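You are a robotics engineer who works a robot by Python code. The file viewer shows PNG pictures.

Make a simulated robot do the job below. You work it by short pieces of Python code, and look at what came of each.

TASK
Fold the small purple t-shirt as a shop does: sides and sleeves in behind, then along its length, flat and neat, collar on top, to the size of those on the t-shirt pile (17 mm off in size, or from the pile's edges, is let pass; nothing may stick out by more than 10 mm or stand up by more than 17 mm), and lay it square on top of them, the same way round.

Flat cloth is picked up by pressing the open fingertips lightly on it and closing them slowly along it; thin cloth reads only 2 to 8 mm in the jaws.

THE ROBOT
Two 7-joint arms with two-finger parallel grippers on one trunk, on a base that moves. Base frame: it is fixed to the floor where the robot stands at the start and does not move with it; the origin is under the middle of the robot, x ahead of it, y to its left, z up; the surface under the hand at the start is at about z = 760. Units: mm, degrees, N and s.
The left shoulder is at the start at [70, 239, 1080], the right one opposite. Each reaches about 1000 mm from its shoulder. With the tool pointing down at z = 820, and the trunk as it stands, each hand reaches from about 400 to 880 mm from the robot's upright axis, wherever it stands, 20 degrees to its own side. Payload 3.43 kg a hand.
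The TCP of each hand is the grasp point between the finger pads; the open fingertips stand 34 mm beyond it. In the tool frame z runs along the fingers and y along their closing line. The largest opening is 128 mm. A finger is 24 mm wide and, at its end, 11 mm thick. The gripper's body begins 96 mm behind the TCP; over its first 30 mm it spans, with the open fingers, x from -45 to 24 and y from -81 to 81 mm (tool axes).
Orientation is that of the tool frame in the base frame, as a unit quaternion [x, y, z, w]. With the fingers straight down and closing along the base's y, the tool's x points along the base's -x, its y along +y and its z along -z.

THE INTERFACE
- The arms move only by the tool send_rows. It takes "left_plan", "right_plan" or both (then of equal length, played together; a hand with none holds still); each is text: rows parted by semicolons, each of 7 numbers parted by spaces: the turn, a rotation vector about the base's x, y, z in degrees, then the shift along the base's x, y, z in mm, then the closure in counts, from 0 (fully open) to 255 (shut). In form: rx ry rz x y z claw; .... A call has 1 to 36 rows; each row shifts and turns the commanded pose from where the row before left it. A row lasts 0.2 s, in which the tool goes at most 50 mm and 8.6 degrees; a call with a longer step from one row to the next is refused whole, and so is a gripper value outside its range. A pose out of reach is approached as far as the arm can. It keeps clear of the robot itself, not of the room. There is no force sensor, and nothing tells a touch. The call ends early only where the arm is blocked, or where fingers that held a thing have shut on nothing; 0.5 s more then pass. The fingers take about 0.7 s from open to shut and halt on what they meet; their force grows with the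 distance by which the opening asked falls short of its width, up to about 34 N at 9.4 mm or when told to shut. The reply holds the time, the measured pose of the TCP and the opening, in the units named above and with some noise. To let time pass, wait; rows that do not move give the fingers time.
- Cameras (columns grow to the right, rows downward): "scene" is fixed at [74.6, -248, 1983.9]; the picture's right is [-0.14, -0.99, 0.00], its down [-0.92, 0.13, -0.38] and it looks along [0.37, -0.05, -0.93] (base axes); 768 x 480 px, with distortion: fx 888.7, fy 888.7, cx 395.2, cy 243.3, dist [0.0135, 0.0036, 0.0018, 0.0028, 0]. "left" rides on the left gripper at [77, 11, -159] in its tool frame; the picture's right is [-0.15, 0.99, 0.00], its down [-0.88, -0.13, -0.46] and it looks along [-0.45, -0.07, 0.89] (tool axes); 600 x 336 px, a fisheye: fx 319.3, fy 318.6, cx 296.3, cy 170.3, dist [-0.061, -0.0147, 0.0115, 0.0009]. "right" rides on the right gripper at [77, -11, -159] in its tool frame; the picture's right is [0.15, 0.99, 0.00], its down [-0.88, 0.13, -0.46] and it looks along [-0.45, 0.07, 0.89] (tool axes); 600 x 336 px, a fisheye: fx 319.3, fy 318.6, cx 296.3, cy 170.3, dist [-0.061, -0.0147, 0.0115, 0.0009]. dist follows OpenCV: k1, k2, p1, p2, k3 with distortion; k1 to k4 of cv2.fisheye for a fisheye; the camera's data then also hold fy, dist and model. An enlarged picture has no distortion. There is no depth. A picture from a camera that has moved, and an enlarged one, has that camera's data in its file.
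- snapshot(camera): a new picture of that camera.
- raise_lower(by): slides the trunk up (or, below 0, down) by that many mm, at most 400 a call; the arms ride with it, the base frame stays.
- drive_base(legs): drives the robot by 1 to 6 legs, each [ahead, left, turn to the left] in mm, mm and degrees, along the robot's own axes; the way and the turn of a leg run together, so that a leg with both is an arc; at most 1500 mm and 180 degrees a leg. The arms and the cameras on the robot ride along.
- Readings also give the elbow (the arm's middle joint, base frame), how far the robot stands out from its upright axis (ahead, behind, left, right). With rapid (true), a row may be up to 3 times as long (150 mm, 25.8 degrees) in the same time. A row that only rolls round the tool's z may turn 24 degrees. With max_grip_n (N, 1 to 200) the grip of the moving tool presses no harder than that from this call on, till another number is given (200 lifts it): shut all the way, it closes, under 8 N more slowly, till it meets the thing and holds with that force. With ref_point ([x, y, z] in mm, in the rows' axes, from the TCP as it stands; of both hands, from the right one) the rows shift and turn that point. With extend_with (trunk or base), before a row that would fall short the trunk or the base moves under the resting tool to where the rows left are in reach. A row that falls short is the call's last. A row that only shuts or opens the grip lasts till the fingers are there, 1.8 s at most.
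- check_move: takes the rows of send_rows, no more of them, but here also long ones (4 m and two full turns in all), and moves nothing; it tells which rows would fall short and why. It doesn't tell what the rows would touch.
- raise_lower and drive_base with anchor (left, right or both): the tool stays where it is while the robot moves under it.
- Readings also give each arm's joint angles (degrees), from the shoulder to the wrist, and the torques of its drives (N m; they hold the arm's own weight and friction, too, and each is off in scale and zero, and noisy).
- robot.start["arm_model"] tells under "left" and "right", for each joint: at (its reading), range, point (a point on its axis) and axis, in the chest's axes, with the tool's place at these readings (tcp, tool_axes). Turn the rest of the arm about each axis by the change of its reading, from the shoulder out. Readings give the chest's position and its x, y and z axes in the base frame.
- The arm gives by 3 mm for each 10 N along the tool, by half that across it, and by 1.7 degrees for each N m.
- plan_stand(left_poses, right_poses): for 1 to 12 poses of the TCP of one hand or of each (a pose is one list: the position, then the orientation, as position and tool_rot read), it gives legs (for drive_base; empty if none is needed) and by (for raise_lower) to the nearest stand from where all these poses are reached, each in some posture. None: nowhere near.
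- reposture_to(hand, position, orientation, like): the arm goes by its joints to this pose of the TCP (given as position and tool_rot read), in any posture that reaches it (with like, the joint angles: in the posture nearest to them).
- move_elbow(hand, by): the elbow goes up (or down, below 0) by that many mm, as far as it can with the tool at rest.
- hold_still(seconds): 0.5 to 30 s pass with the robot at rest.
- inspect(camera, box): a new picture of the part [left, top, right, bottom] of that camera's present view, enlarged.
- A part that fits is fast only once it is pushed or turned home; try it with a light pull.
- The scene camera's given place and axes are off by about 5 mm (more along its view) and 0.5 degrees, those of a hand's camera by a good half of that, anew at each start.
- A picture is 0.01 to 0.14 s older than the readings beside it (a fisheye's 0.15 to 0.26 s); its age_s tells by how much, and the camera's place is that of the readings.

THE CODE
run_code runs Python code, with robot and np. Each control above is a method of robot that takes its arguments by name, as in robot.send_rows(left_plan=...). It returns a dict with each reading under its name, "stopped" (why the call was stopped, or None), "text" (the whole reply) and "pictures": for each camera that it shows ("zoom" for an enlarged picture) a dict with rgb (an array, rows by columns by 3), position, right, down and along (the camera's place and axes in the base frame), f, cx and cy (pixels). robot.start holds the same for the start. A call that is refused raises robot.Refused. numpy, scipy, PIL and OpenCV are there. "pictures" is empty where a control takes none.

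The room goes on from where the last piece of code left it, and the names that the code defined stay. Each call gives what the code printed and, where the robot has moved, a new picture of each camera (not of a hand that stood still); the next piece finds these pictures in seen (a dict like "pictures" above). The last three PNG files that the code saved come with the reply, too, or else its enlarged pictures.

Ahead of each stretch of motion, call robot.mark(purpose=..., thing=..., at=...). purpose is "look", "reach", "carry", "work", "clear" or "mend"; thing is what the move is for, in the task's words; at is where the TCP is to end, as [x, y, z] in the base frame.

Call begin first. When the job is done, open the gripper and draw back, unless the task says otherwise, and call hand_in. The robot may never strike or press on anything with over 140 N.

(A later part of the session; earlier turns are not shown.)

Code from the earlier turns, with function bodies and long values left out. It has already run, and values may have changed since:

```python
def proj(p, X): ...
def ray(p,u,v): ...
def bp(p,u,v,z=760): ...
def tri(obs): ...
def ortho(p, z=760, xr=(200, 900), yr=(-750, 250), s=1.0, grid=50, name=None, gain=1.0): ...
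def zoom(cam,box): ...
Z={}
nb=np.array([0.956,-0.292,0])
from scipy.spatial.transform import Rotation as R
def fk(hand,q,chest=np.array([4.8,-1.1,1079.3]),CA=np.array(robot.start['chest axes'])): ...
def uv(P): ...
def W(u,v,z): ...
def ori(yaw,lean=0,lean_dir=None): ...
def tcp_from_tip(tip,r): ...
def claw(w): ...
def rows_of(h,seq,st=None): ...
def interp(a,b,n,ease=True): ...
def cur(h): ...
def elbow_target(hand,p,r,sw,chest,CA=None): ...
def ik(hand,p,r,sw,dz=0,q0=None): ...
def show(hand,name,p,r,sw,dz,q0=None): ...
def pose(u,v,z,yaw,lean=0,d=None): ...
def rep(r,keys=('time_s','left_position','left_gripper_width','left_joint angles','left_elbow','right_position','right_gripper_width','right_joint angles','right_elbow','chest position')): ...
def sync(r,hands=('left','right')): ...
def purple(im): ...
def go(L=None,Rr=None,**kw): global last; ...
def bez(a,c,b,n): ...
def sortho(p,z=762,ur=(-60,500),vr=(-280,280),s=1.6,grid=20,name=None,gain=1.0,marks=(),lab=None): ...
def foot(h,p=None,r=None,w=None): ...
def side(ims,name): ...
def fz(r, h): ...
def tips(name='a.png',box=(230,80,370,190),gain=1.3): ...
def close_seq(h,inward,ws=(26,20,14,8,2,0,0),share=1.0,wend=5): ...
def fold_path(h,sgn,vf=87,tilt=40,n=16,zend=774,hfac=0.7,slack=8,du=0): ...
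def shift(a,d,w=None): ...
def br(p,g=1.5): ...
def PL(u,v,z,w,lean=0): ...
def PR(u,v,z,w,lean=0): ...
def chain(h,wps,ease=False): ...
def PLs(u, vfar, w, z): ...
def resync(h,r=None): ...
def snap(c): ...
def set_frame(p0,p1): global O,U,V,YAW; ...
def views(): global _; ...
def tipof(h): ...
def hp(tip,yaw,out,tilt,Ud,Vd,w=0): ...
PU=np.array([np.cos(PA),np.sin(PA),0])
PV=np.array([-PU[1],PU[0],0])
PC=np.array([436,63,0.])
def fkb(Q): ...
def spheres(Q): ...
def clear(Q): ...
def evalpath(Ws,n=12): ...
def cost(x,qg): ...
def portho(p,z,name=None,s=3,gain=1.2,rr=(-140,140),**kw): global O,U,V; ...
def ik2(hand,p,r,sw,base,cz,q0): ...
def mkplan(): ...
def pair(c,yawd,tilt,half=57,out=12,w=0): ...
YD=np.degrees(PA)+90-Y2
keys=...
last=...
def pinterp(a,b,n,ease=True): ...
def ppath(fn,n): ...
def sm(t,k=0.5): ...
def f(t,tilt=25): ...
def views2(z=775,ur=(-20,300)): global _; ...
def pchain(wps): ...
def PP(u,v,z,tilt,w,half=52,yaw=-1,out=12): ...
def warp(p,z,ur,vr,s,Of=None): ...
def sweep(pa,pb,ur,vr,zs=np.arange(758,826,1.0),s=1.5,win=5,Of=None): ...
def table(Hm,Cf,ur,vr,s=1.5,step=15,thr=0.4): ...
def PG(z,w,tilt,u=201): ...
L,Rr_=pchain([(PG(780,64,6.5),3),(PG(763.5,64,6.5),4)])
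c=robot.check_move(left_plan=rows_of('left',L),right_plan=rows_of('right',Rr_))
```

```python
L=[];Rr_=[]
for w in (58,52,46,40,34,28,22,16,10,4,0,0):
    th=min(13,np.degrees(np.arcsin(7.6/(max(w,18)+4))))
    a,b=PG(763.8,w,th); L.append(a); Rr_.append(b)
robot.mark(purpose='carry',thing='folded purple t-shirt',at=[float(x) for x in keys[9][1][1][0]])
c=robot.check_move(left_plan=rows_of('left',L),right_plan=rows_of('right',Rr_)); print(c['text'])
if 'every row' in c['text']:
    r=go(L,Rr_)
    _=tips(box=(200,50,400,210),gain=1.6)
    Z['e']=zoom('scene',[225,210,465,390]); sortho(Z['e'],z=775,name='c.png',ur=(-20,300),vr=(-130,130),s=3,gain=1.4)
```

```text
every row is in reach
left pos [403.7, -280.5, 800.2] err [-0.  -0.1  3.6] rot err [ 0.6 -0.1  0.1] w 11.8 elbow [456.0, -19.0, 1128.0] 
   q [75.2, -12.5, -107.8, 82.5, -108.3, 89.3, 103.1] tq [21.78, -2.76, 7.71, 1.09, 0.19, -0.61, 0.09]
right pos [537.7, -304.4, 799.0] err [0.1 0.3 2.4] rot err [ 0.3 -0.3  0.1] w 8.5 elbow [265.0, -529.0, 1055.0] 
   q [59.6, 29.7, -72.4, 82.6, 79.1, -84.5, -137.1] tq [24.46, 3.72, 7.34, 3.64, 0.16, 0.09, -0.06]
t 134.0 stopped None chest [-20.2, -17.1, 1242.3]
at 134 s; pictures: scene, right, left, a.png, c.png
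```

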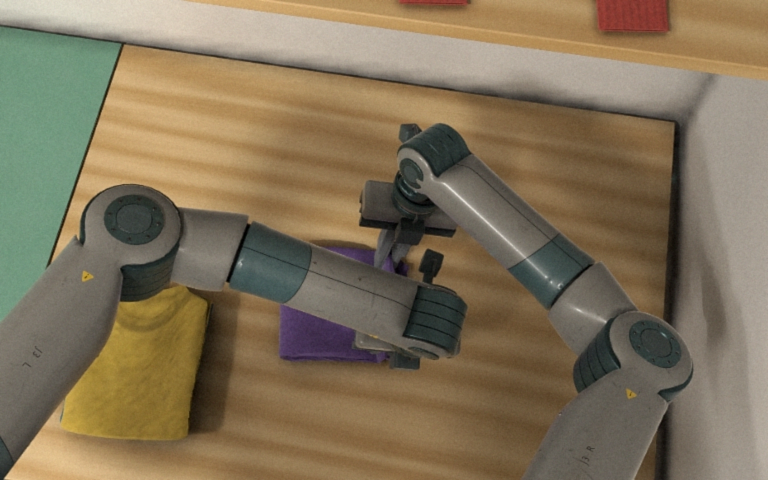

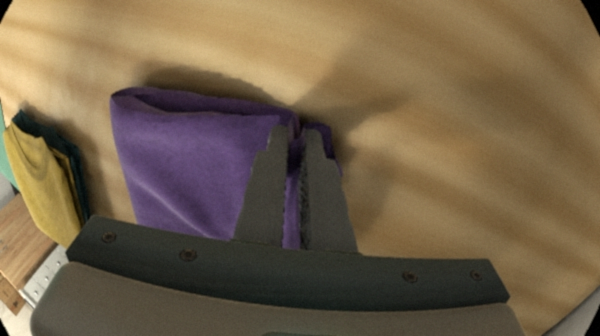

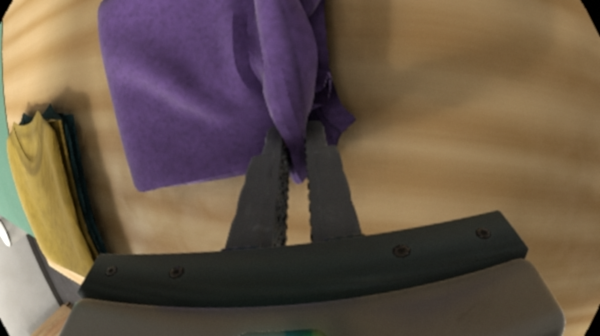

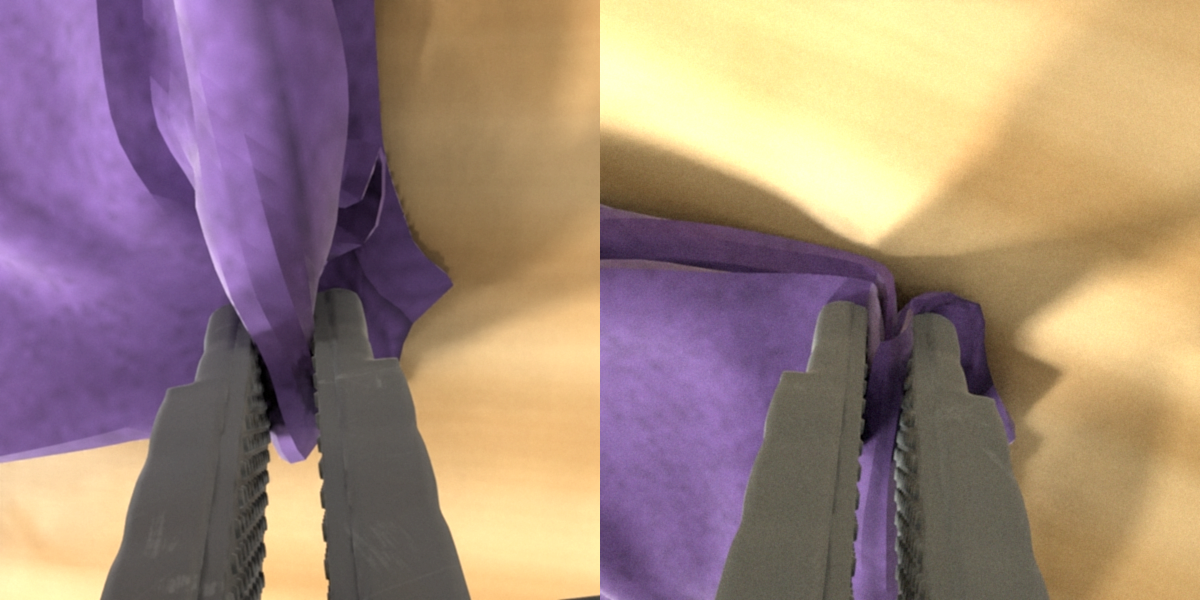

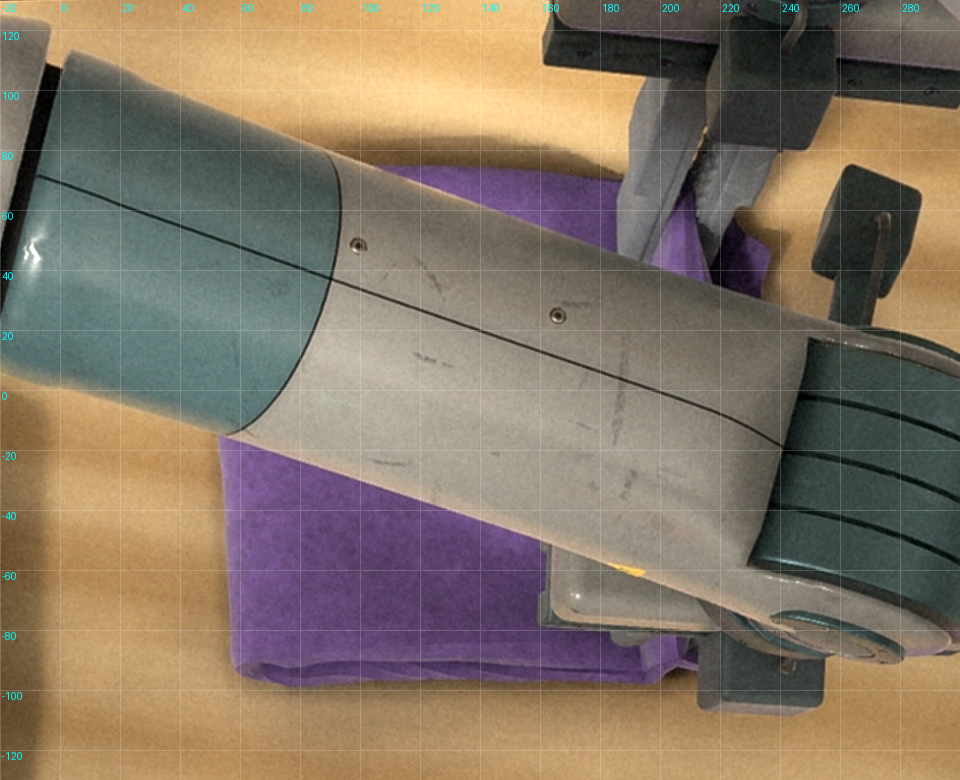

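```python
L,Rr_=pchain([(PG(780,0,11,u=200),2),(PG(822,0,2,u=185),4)])
r=go(L,Rr_)
_=tips(box=(150,20,450,240),gain=1.5)
Z['e']=zoom('scene',[225,210,465,390]); br(Z['e']).save('c.png')
```

```text
left pos [407.5, -258.0, 855.7] err [0.  0.3 0.1] rot err [ 0.2  0.3 -0. ] w 11.1 elbow [496.0, 49.0, 1154.0] 
   q [78.9, -2.1, -102.0, 99.3, -110.5, 85.2, 108.7] tq [25.79, -1.38, 10.25, 1.93, 0.19, 0.04, -0.08]
right pos [541.5, -281.7, 855.4] err [ 0.2  0.9 -0.2] rot err [ 0.1 -0.1  0. ] w 8.2 elbow [305.0, -505.0, 1090.0] 
   q [66.5, 25.1, -75.6, 86.5, 76.4, -95.5, -125.6] tq [28.45, 1.7, 8.91, 4.24, 0.41, 0.21, -0.02]
t 136.9 stopped None chest [-18.7, -17.3, 1242.1]
at 138 s; pictures: scene, right, left, a.png, c.png
```

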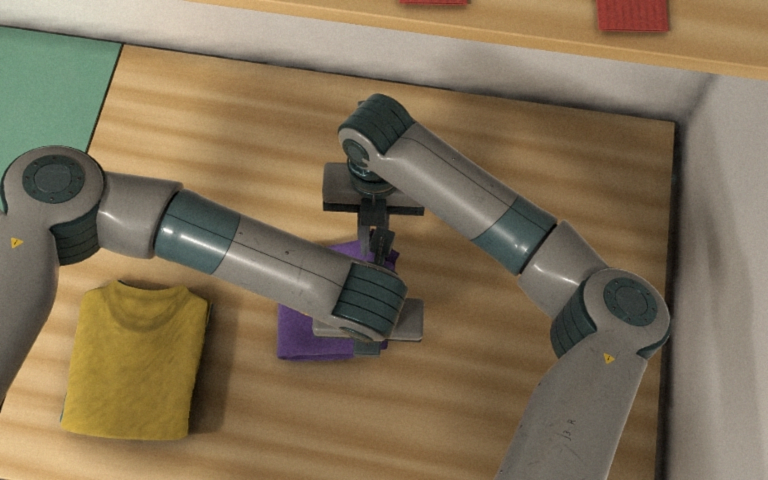

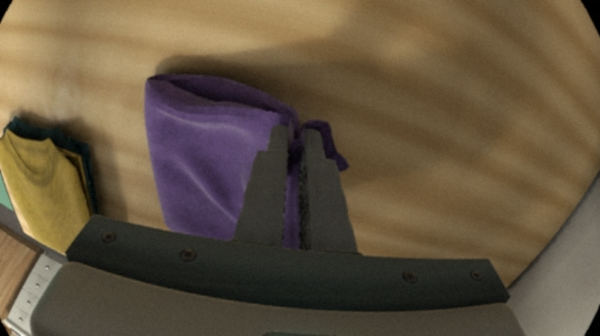

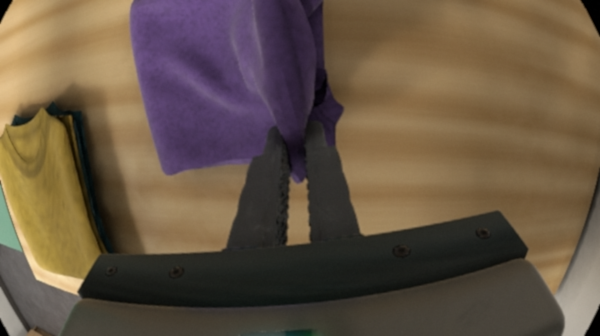

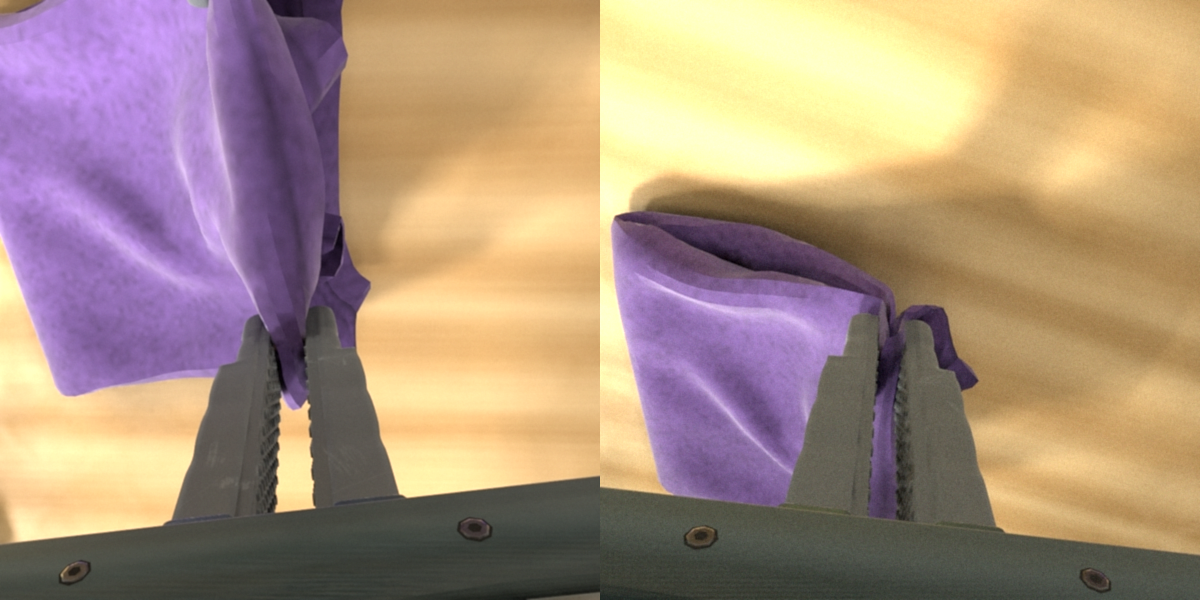

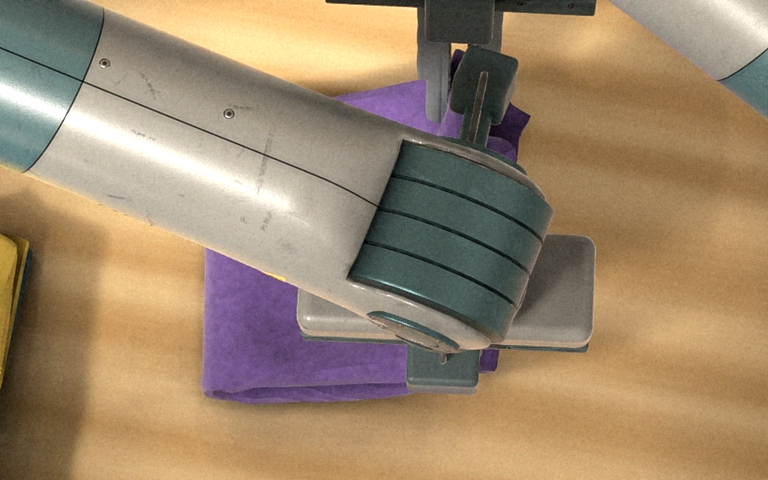

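```python
from scipy.interpolate import PchipInterpolator
def spline(keysl,n,half=63,out=8.5,w=0,k=0.5):
    A=np.array([[*c,y,t] for c,y,t in keysl],float)
    d=np.r_[0,np.cumsum(np.sqrt((np.diff(A[:,:3],axis=0)**2).sum(1)+(2*np.diff(A[:,3]))**2))]; d/=d[-1]
    F=PchipInterpolator(d,A)
    def g(t):
        a=F(sm(t,k)); return pair(a[:3],a[3],a[4],half,out,w)
    return ppath(g,n)
KS=[(W(185,-11,822),-1,2),(W(140,-18,900),-1,-6),(W(100,-52,957),-12,-14),([405,-70,975],-40,-22),([358,20,975],-72,-25),(PC-100*PU+[0,0,972],YD,-27)]
L,Rr_=spline(KS,28)
for i in range(0,28,3):
    wr=Rr_[i][0]-236*Rr_[i][1].apply([0,0,1]); print(i,np.round(wr),round(max((702-(wr[2]-1200)*0.71-wr@nb)/1.226,1229-wr[2])-62),end=' | ')
c=robot.check_move(left_plan=rows_of('left',L),right_plan=rows_of('right',Rr_)); print(c['text'])
if 'every row' in c['text']:
    r=go(L,Rr_)
    _=tips(box=(130,0,470,250),gain=1.4)
    Z['e']=zoom('scene',[0,240,300,480]); br(Z['e'],1.3).save('c.png')
```

```text
0 [ 575. -289. 1098.] 69 | 3 [ 578. -255. 1132.] 39 | 6 [ 581. -207. 1172.] 24 | 9 [ 569. -163. 1213.] 20 | 12 [ 561. -120. 1222.] 32 | 15 [ 550.  -85. 1223.] 48 | 18 [ 523.  -73. 1220.] 74 | 21 [ 488.  -66. 1217.] 104 | 24 [ 460.  -54. 1214.] 131 | 27 [ 438.  -42. 1210.] 153 | every row is in reach
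left pos [365.8, 147.6, 1002.3] err [0.7 2.3 0.3] rot err [ 0.1 -0.3  0. ] w 10.0 elbow [414.0, 495.0, 1214.0] 
   q [82.5, 62.3, -86.4, 133.9, -66.9, 88.5, -12.7] tq [17.37, 2.87, 8.66, 0.5, 0.66, 0.26, -0.18]
right pos [339.7, 12.3, 1002.2] err [-0.6  0.7  0.2] rot err [-0.1  0.4  0.3] w 7.9 elbow [399.0, -375.0, 1249.0] 
   q [91.4, 4.8, -96.3, 108.8, 115.7, -71.6, 5.9] tq [25.39, 1.06, 9.15, 0.83, 1.16, -0.08, -0.03]
t 145.2 stopped None chest [-18.9, -13.9, 1241.6]
at 145 s; pictures: scene, right, left, a.png, c.png
```

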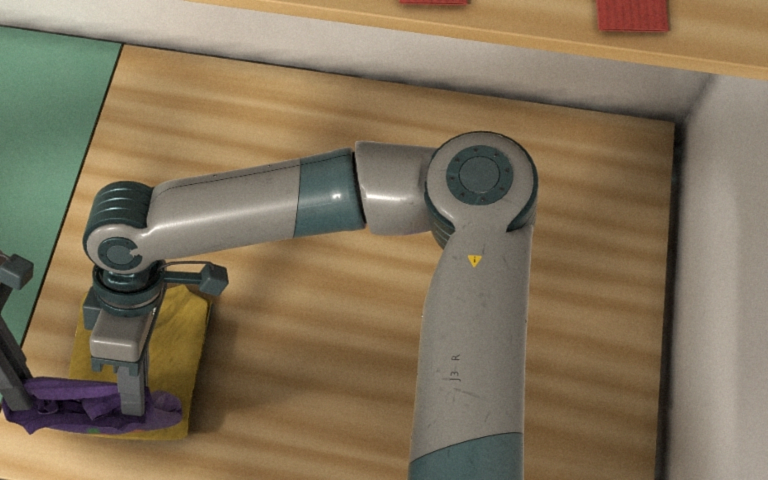

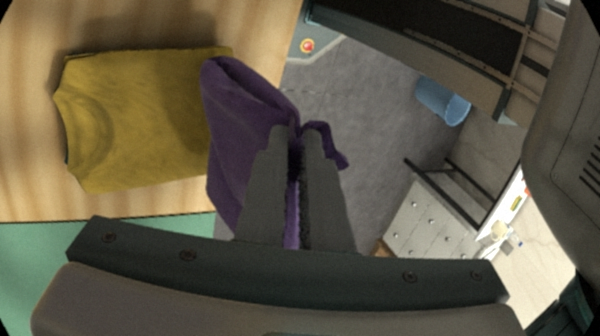

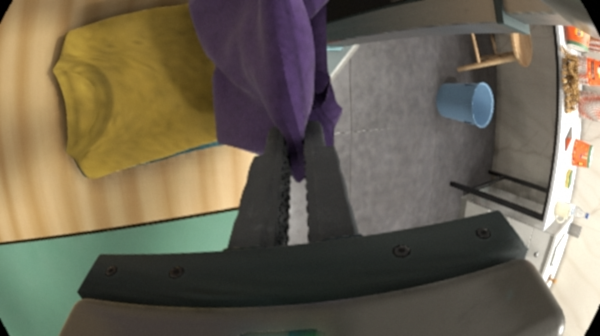

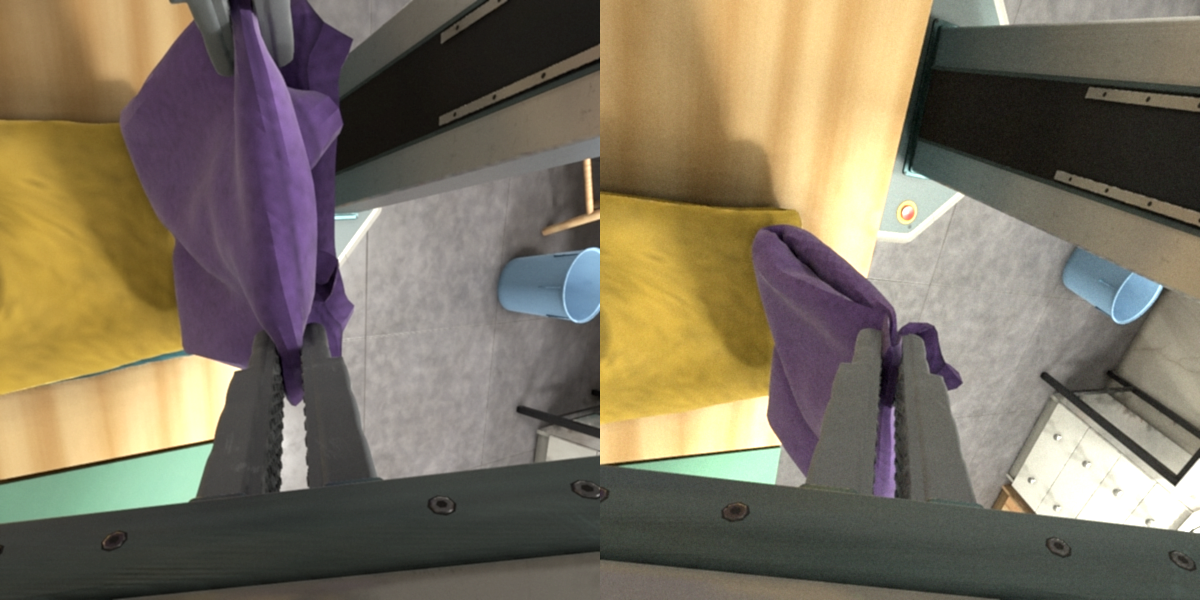

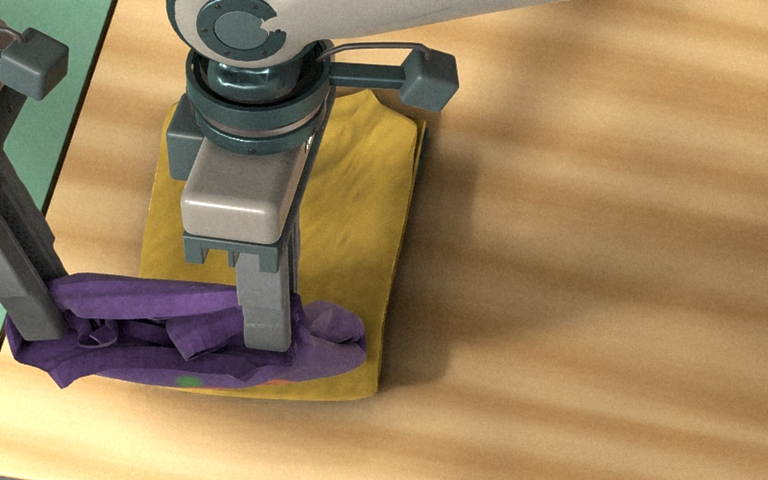

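```python
def pv(X): d=np.array(X)-PC; return np.round([d@PU,d@PV,X[2]],1)
X,e=tri([(_[1],168,232),(Z['e'],358,335)]); print('right corner',pv(X),e)
X,e=tri([(_[1],160,236),(_[0],122,122)]); print('right corner b',pv(X),e)
X,e=tri([(_[1],172,425),(_[0],185,352)]); print('left corner',pv(X),e)
for h in ('left','right'): print(h,pv(np.array(last[h+'_position'])+34*R.from_quat(last[h+'_tool_rot']).apply([0,0,1])))
side([portho(snap('left'),793,s=2.4),portho(snap('right'),793,s=2.4)],'b.png')
```

```text
right corner [-73.8 -76.5 832.2] [1.3, 1.3]
right corner b [-66.8 -73.1 834.6] [1.1, 1.1]
left corner [-69.1  77.2 854.3] [0.3, 0.3]
left [-99.6  65.4 972.3]
right [-100.9  -62.5  972.3]
at 145 s; pictures: b.png
```

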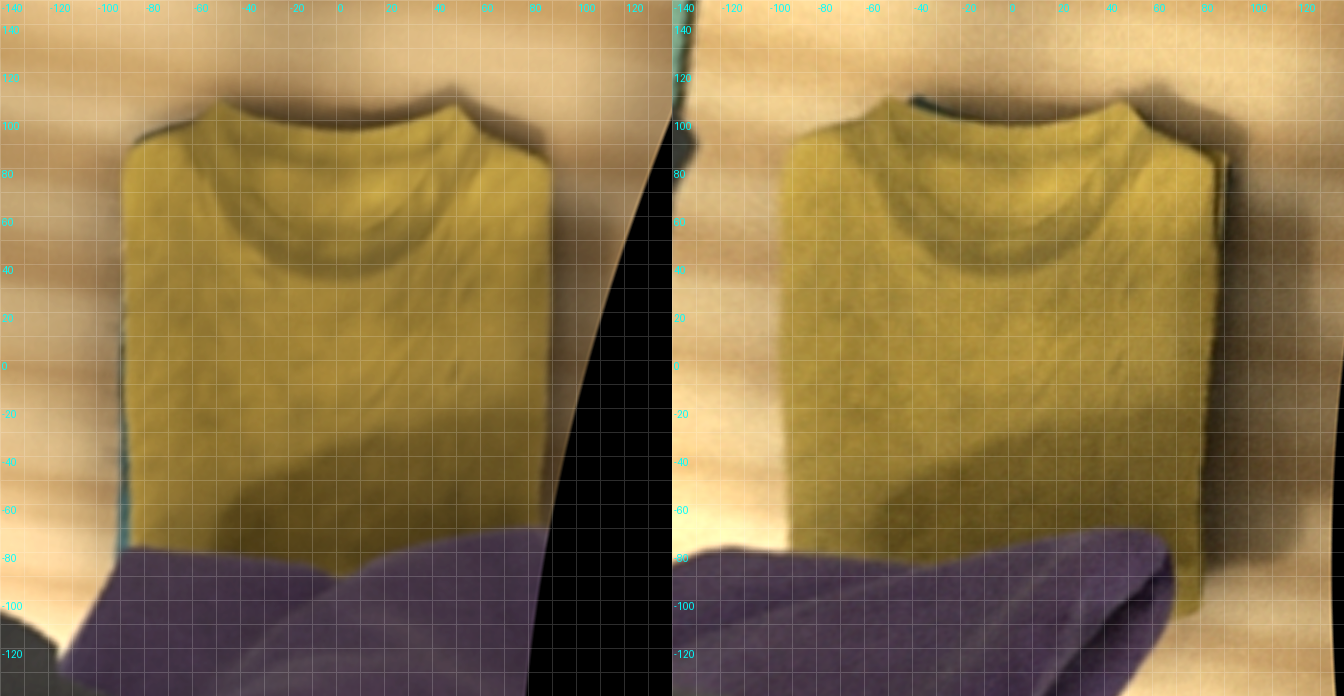

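```python
def PW(a,z,b=0): return PC+a*PU+b*PV+np.array([0,0,z])
KS1=[(PW(-100,972),YD,-27),(PW(-145,962),YD,-30),(PW(-156,930),YD,-32)]
KS2=[(PW(-156,930),YD,-32),(PW(-105,932),YD,-33),(PW(-50,918),YD,-35),(PW(-8,885),YD,-38)]
L,Rr_=spline(KS1,7); a,b=spline(KS2,12); L+=a; Rr_+=b
c=robot.check_move(left_plan=rows_of('left',L),right_plan=rows_of('right',Rr_)); print(c['text'])
def views3(z=810):
    global _
    _=tips(box=(130,0,470,250),gain=1.4)
    side([portho(snap('left'),z,s=2.4),portho(snap('right'),z,s=2.4)],'b.png')
    Z['e']=zoom('scene',[20,250,240,460]); side([portho(Z['e'],793,s=2.4),portho(Z['e'],z+5,s=2.4)],'c.png')
if 'every row' in c['text']:
    r=go(L,Rr_); views3(800)
```

```text
every row is in reach
left pos [461.4, 128.4, 912.5] err [0.5 0.8 1. ] rot err [ 0.4 -0.3 -0.1] w 9.9 elbow [457.0, 433.0, 1167.0] 
   q [75.2, 51.4, -91.4, 105.0, -66.4, 92.8, -30.5] tq [24.02, 3.98, 9.72, 1.82, 0.88, 0.4, -0.08]
right pos [436.0, -5.8, 911.3] err [-0.1  0.4 -0.2] rot err [0.1 0.2 0.2] w 7.9 elbow [397.0, -351.0, 1166.0] 
   q [80.5, 1.7, -99.2, 79.6, 121.4, -82.2, -18.6] tq [28.2, -1.36, 8.84, 2.35, 1.28, -0.22, 0.08]
t 150.2 stopped None chest [-18.2, -14.0, 1242.0]
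at 152 s; pictures: scene, right, left, a.png, b.png, c.png
```

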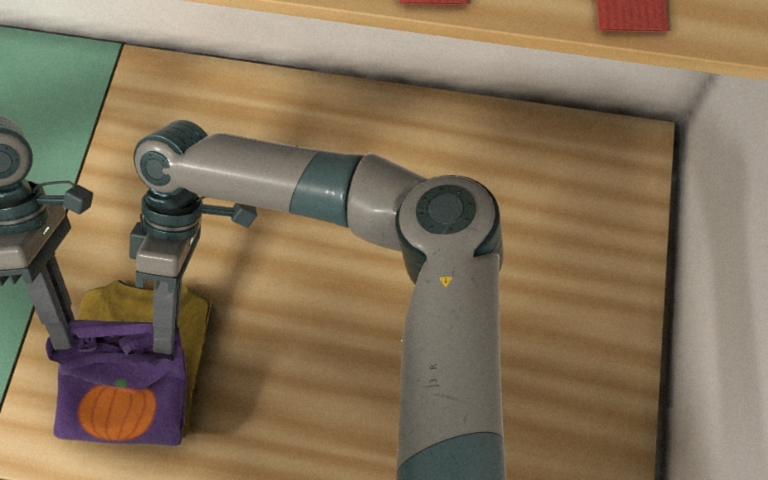

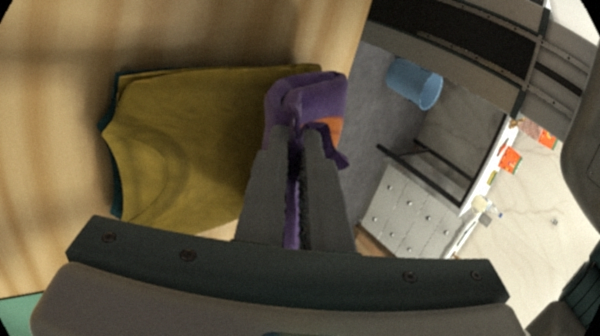

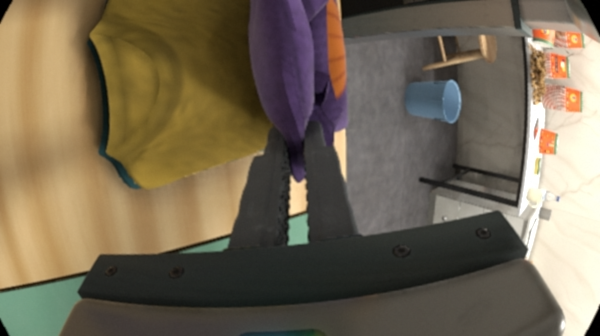

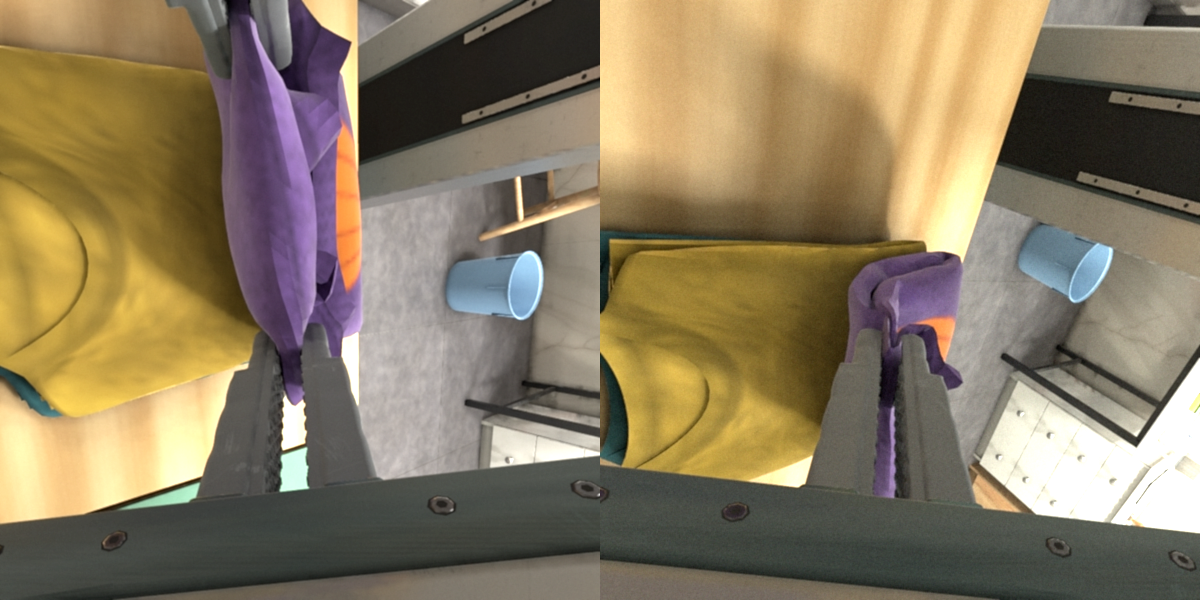

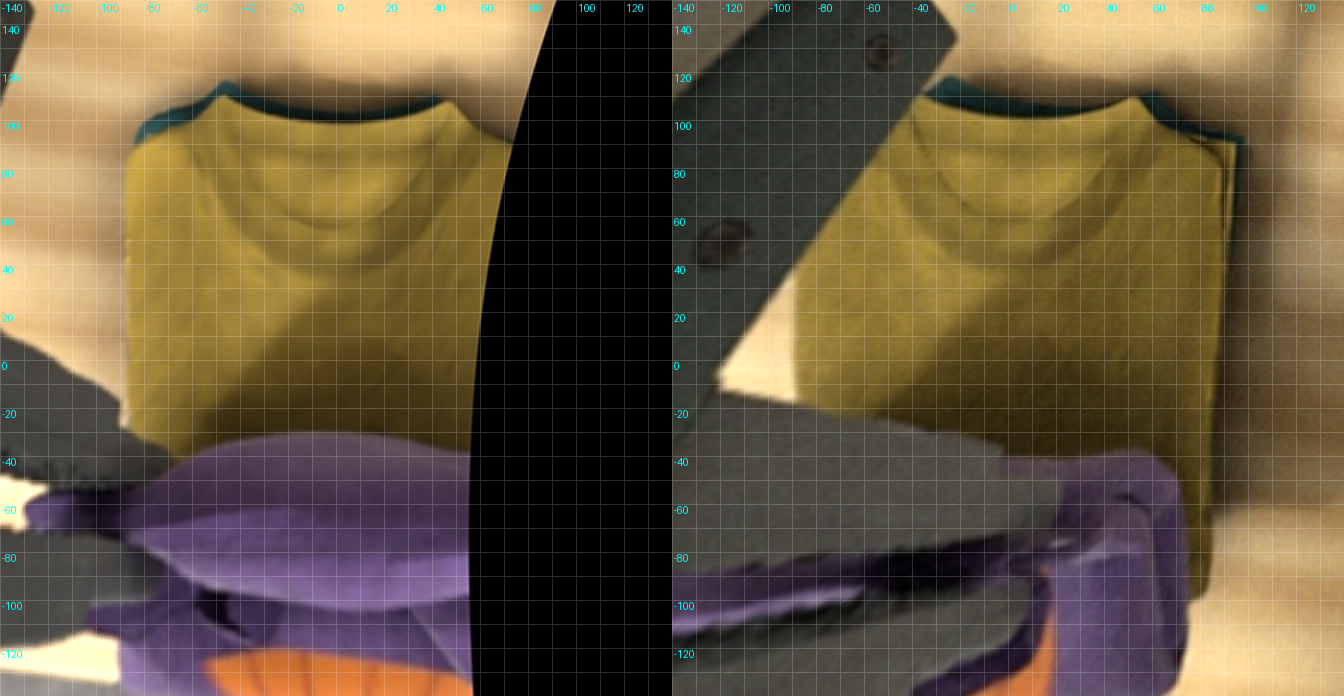

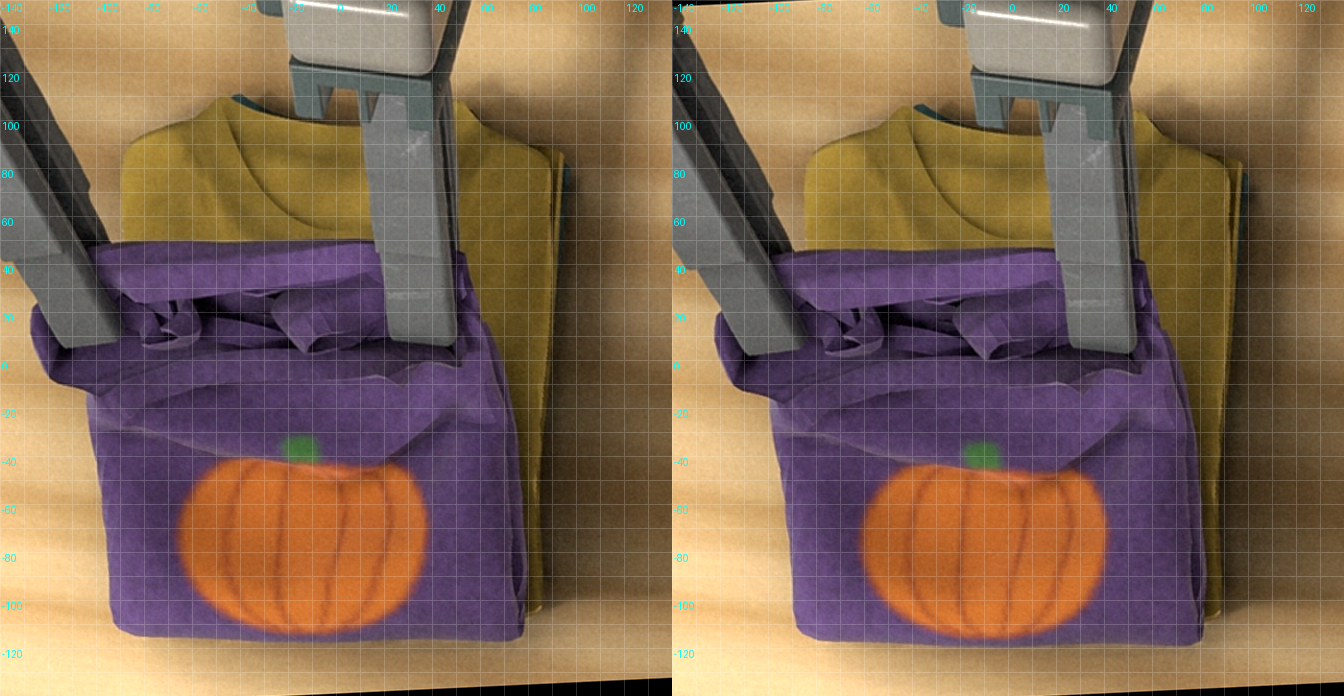

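```python
KS3=[(PW(-8,885),YD,-38),(PW(14,855,-1.5),YD,-40),(PW(25,822,-2),YD,-42)]
L,Rr_=spline(KS3,9)
c=robot.check_move(left_plan=rows_of('left',L),right_plan=rows_of('right',Rr_)); print(c['text'])
if 'every row' in c['text']:
    r=go(L,Rr_); views3(808)
```

```text
every row is in reach
left pos [495.6, 120.0, 848.3] err [0.9 0.7 1.3] rot err [ 0.3 -0.   0.1] w 9.9 elbow [473.0, 392.0, 1133.0] 
   q [71.0, 44.8, -94.0, 89.6, -66.6, 93.7, -39.7] tq [24.42, 4.7, 9.24, 2.03, 0.88, 0.61, -0.2]
right pos [470.1, -14.1, 847.3] err [0.2 0.4 0.3] rot err [-0.1  0.2 -0. ] w 7.9 elbow [392.0, -315.0, 1118.0] 
   q [74.0, -2.9, -99.9, 61.8, 120.8, -88.0, -29.8] tq [27.81, -2.1, 7.41, 2.22, 1.06, -0.33, 0.0]
t 158.4 stopped None chest [-18.1, -14.1, 1240.7]
at 160 s; pictures: scene, right, left, a.png, b.png, c.png
```

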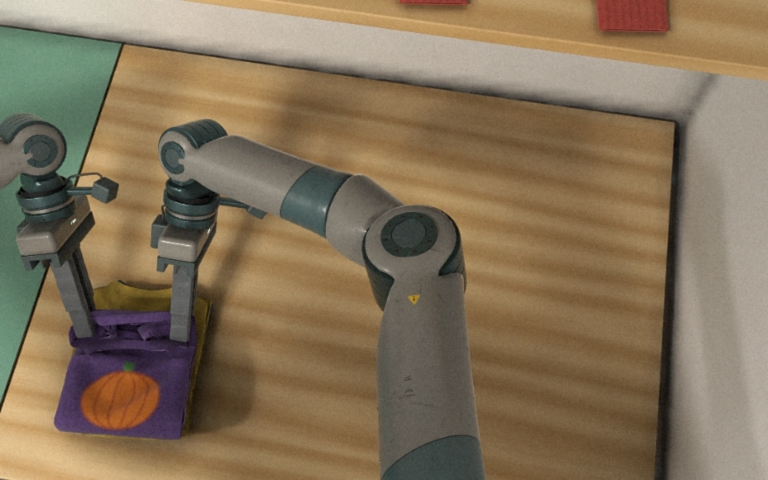

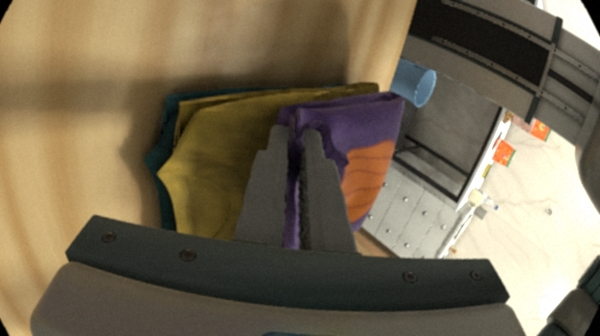

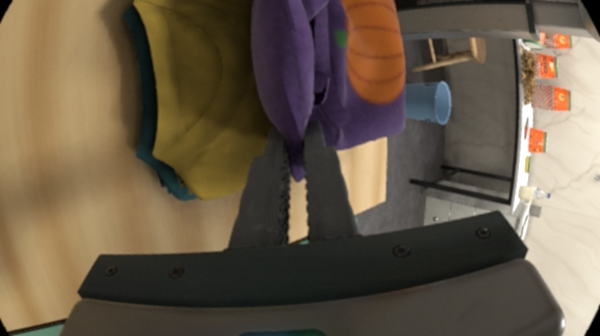

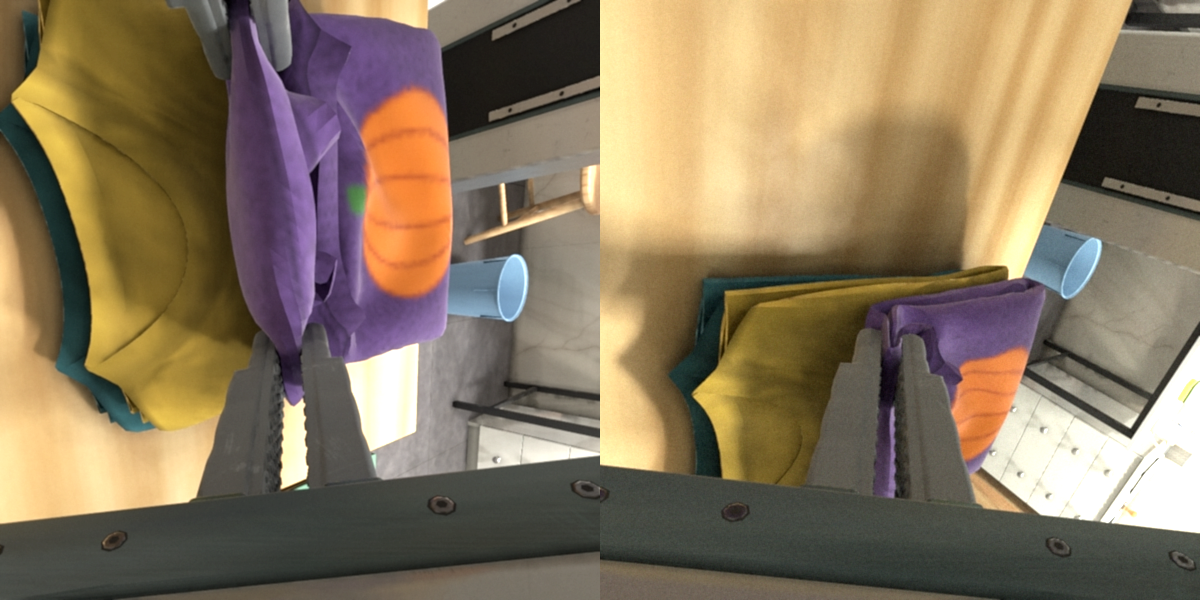

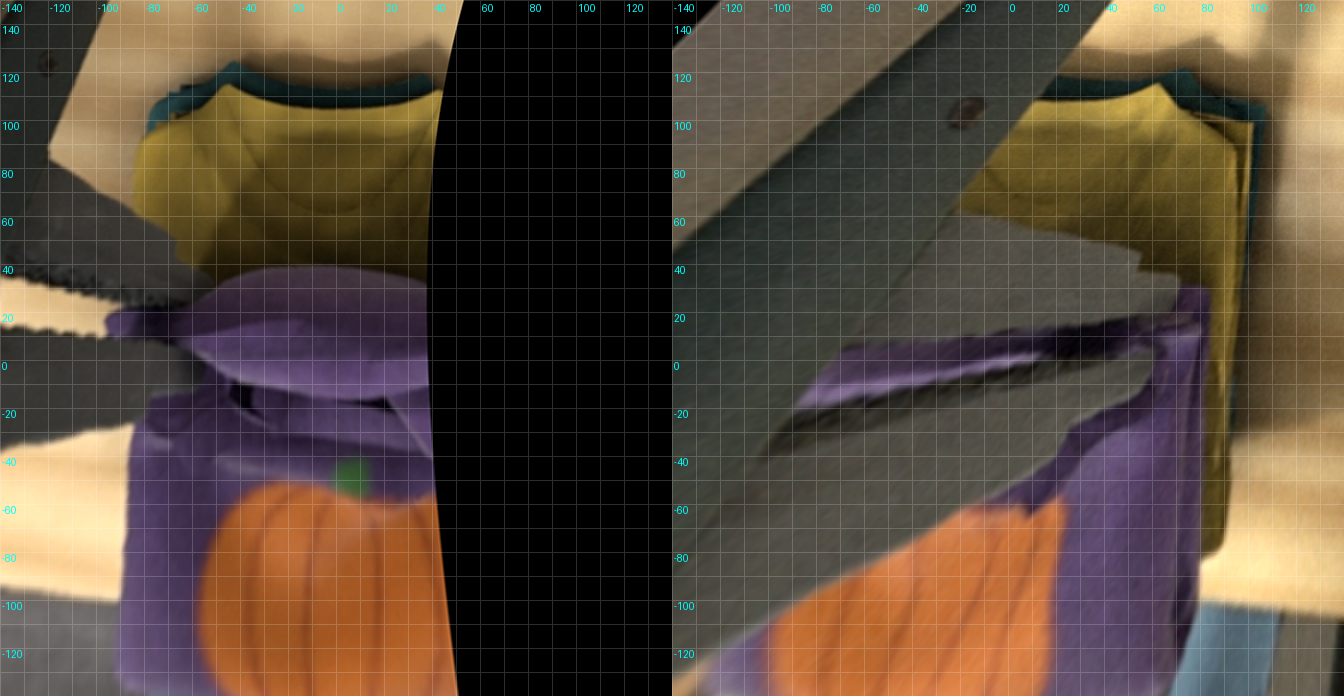

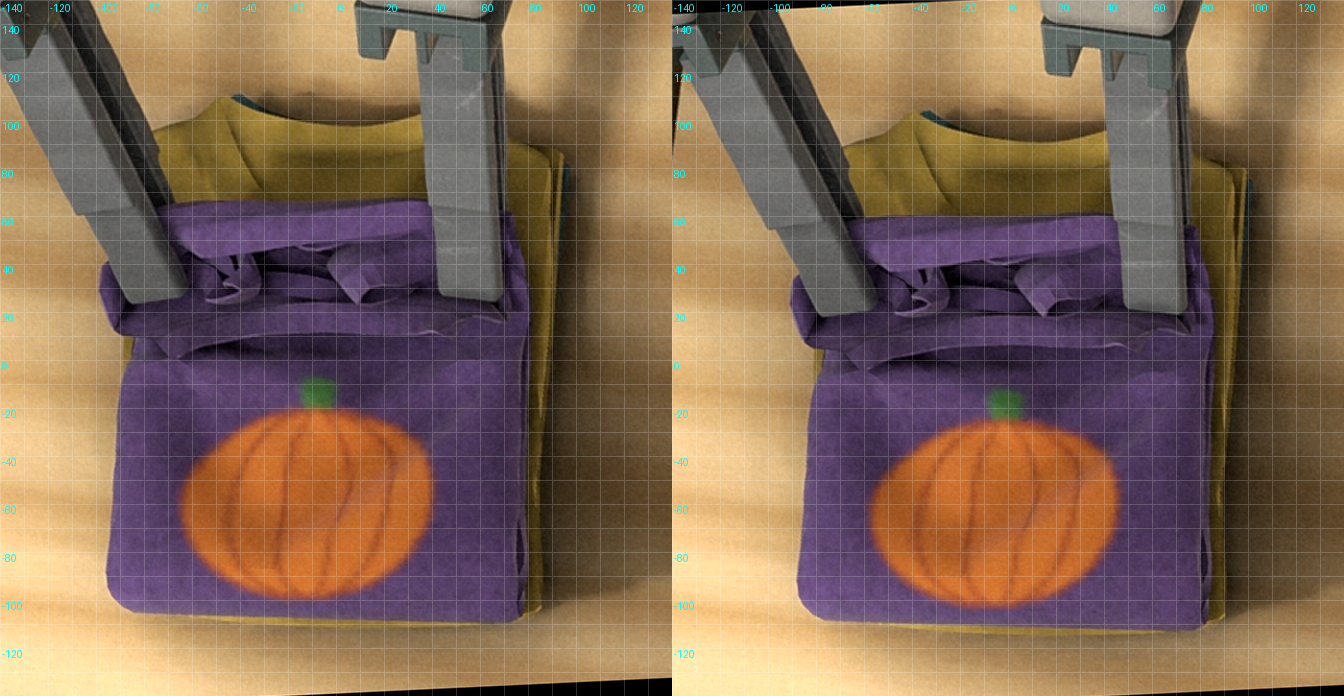

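```python
def PQ(a,z,tilt,w,half=63,b=-2,out=8.5): return pair(PW(a,z,b),YD,tilt,half,out,w)
L,Rr_=pchain([(PQ(25,824,-42,26),1),(PQ(28,833,-39,44),2),(PQ(32,856,-16,80),4),(PQ(22,854,8,92),4)])
robot.mark(purpose='clear',thing='folded purple t-shirt on the pile',at=[float(x) for x in Rr_[-1][0]])
c=robot.check_move(left_plan=rows_of('left',L),right_plan=rows_of('right',Rr_)); print(c['text'])
if 'every row' in c['text']:
    r=go(L,Rr_); views3(818)
```

```text
every row is in reach
left pos [465.9, 125.5, 887.9] err [0.8 0.7 0.6] rot err [-0.1  0.  -0.2] w 92.1 elbow [405.0, 498.0, 1172.0] 
   q [72.7, 62.4, -93.3, 136.5, -115.9, 73.4, -9.9] tq [17.3, 5.73, 8.25, 2.17, 0.12, -0.27, -0.03]
right pos [439.9, -9.1, 887.2] err [-0.4 -0.1 -0.1] rot err [-0.1 -0.  -0.2] w 92.0 elbow [404.0, -350.0, 1250.0] 
   q [92.8, 1.0, -112.8, 112.3, 72.0, -62.8, 22.4] tq [24.67, 0.84, 9.27, 1.67, 0.43, 0.15, -0.04]
t 162.3 stopped None chest [-18.8, -13.8, 1241.2]
at 162 s; pictures: scene, right, left, a.png, b.png, c.png
```

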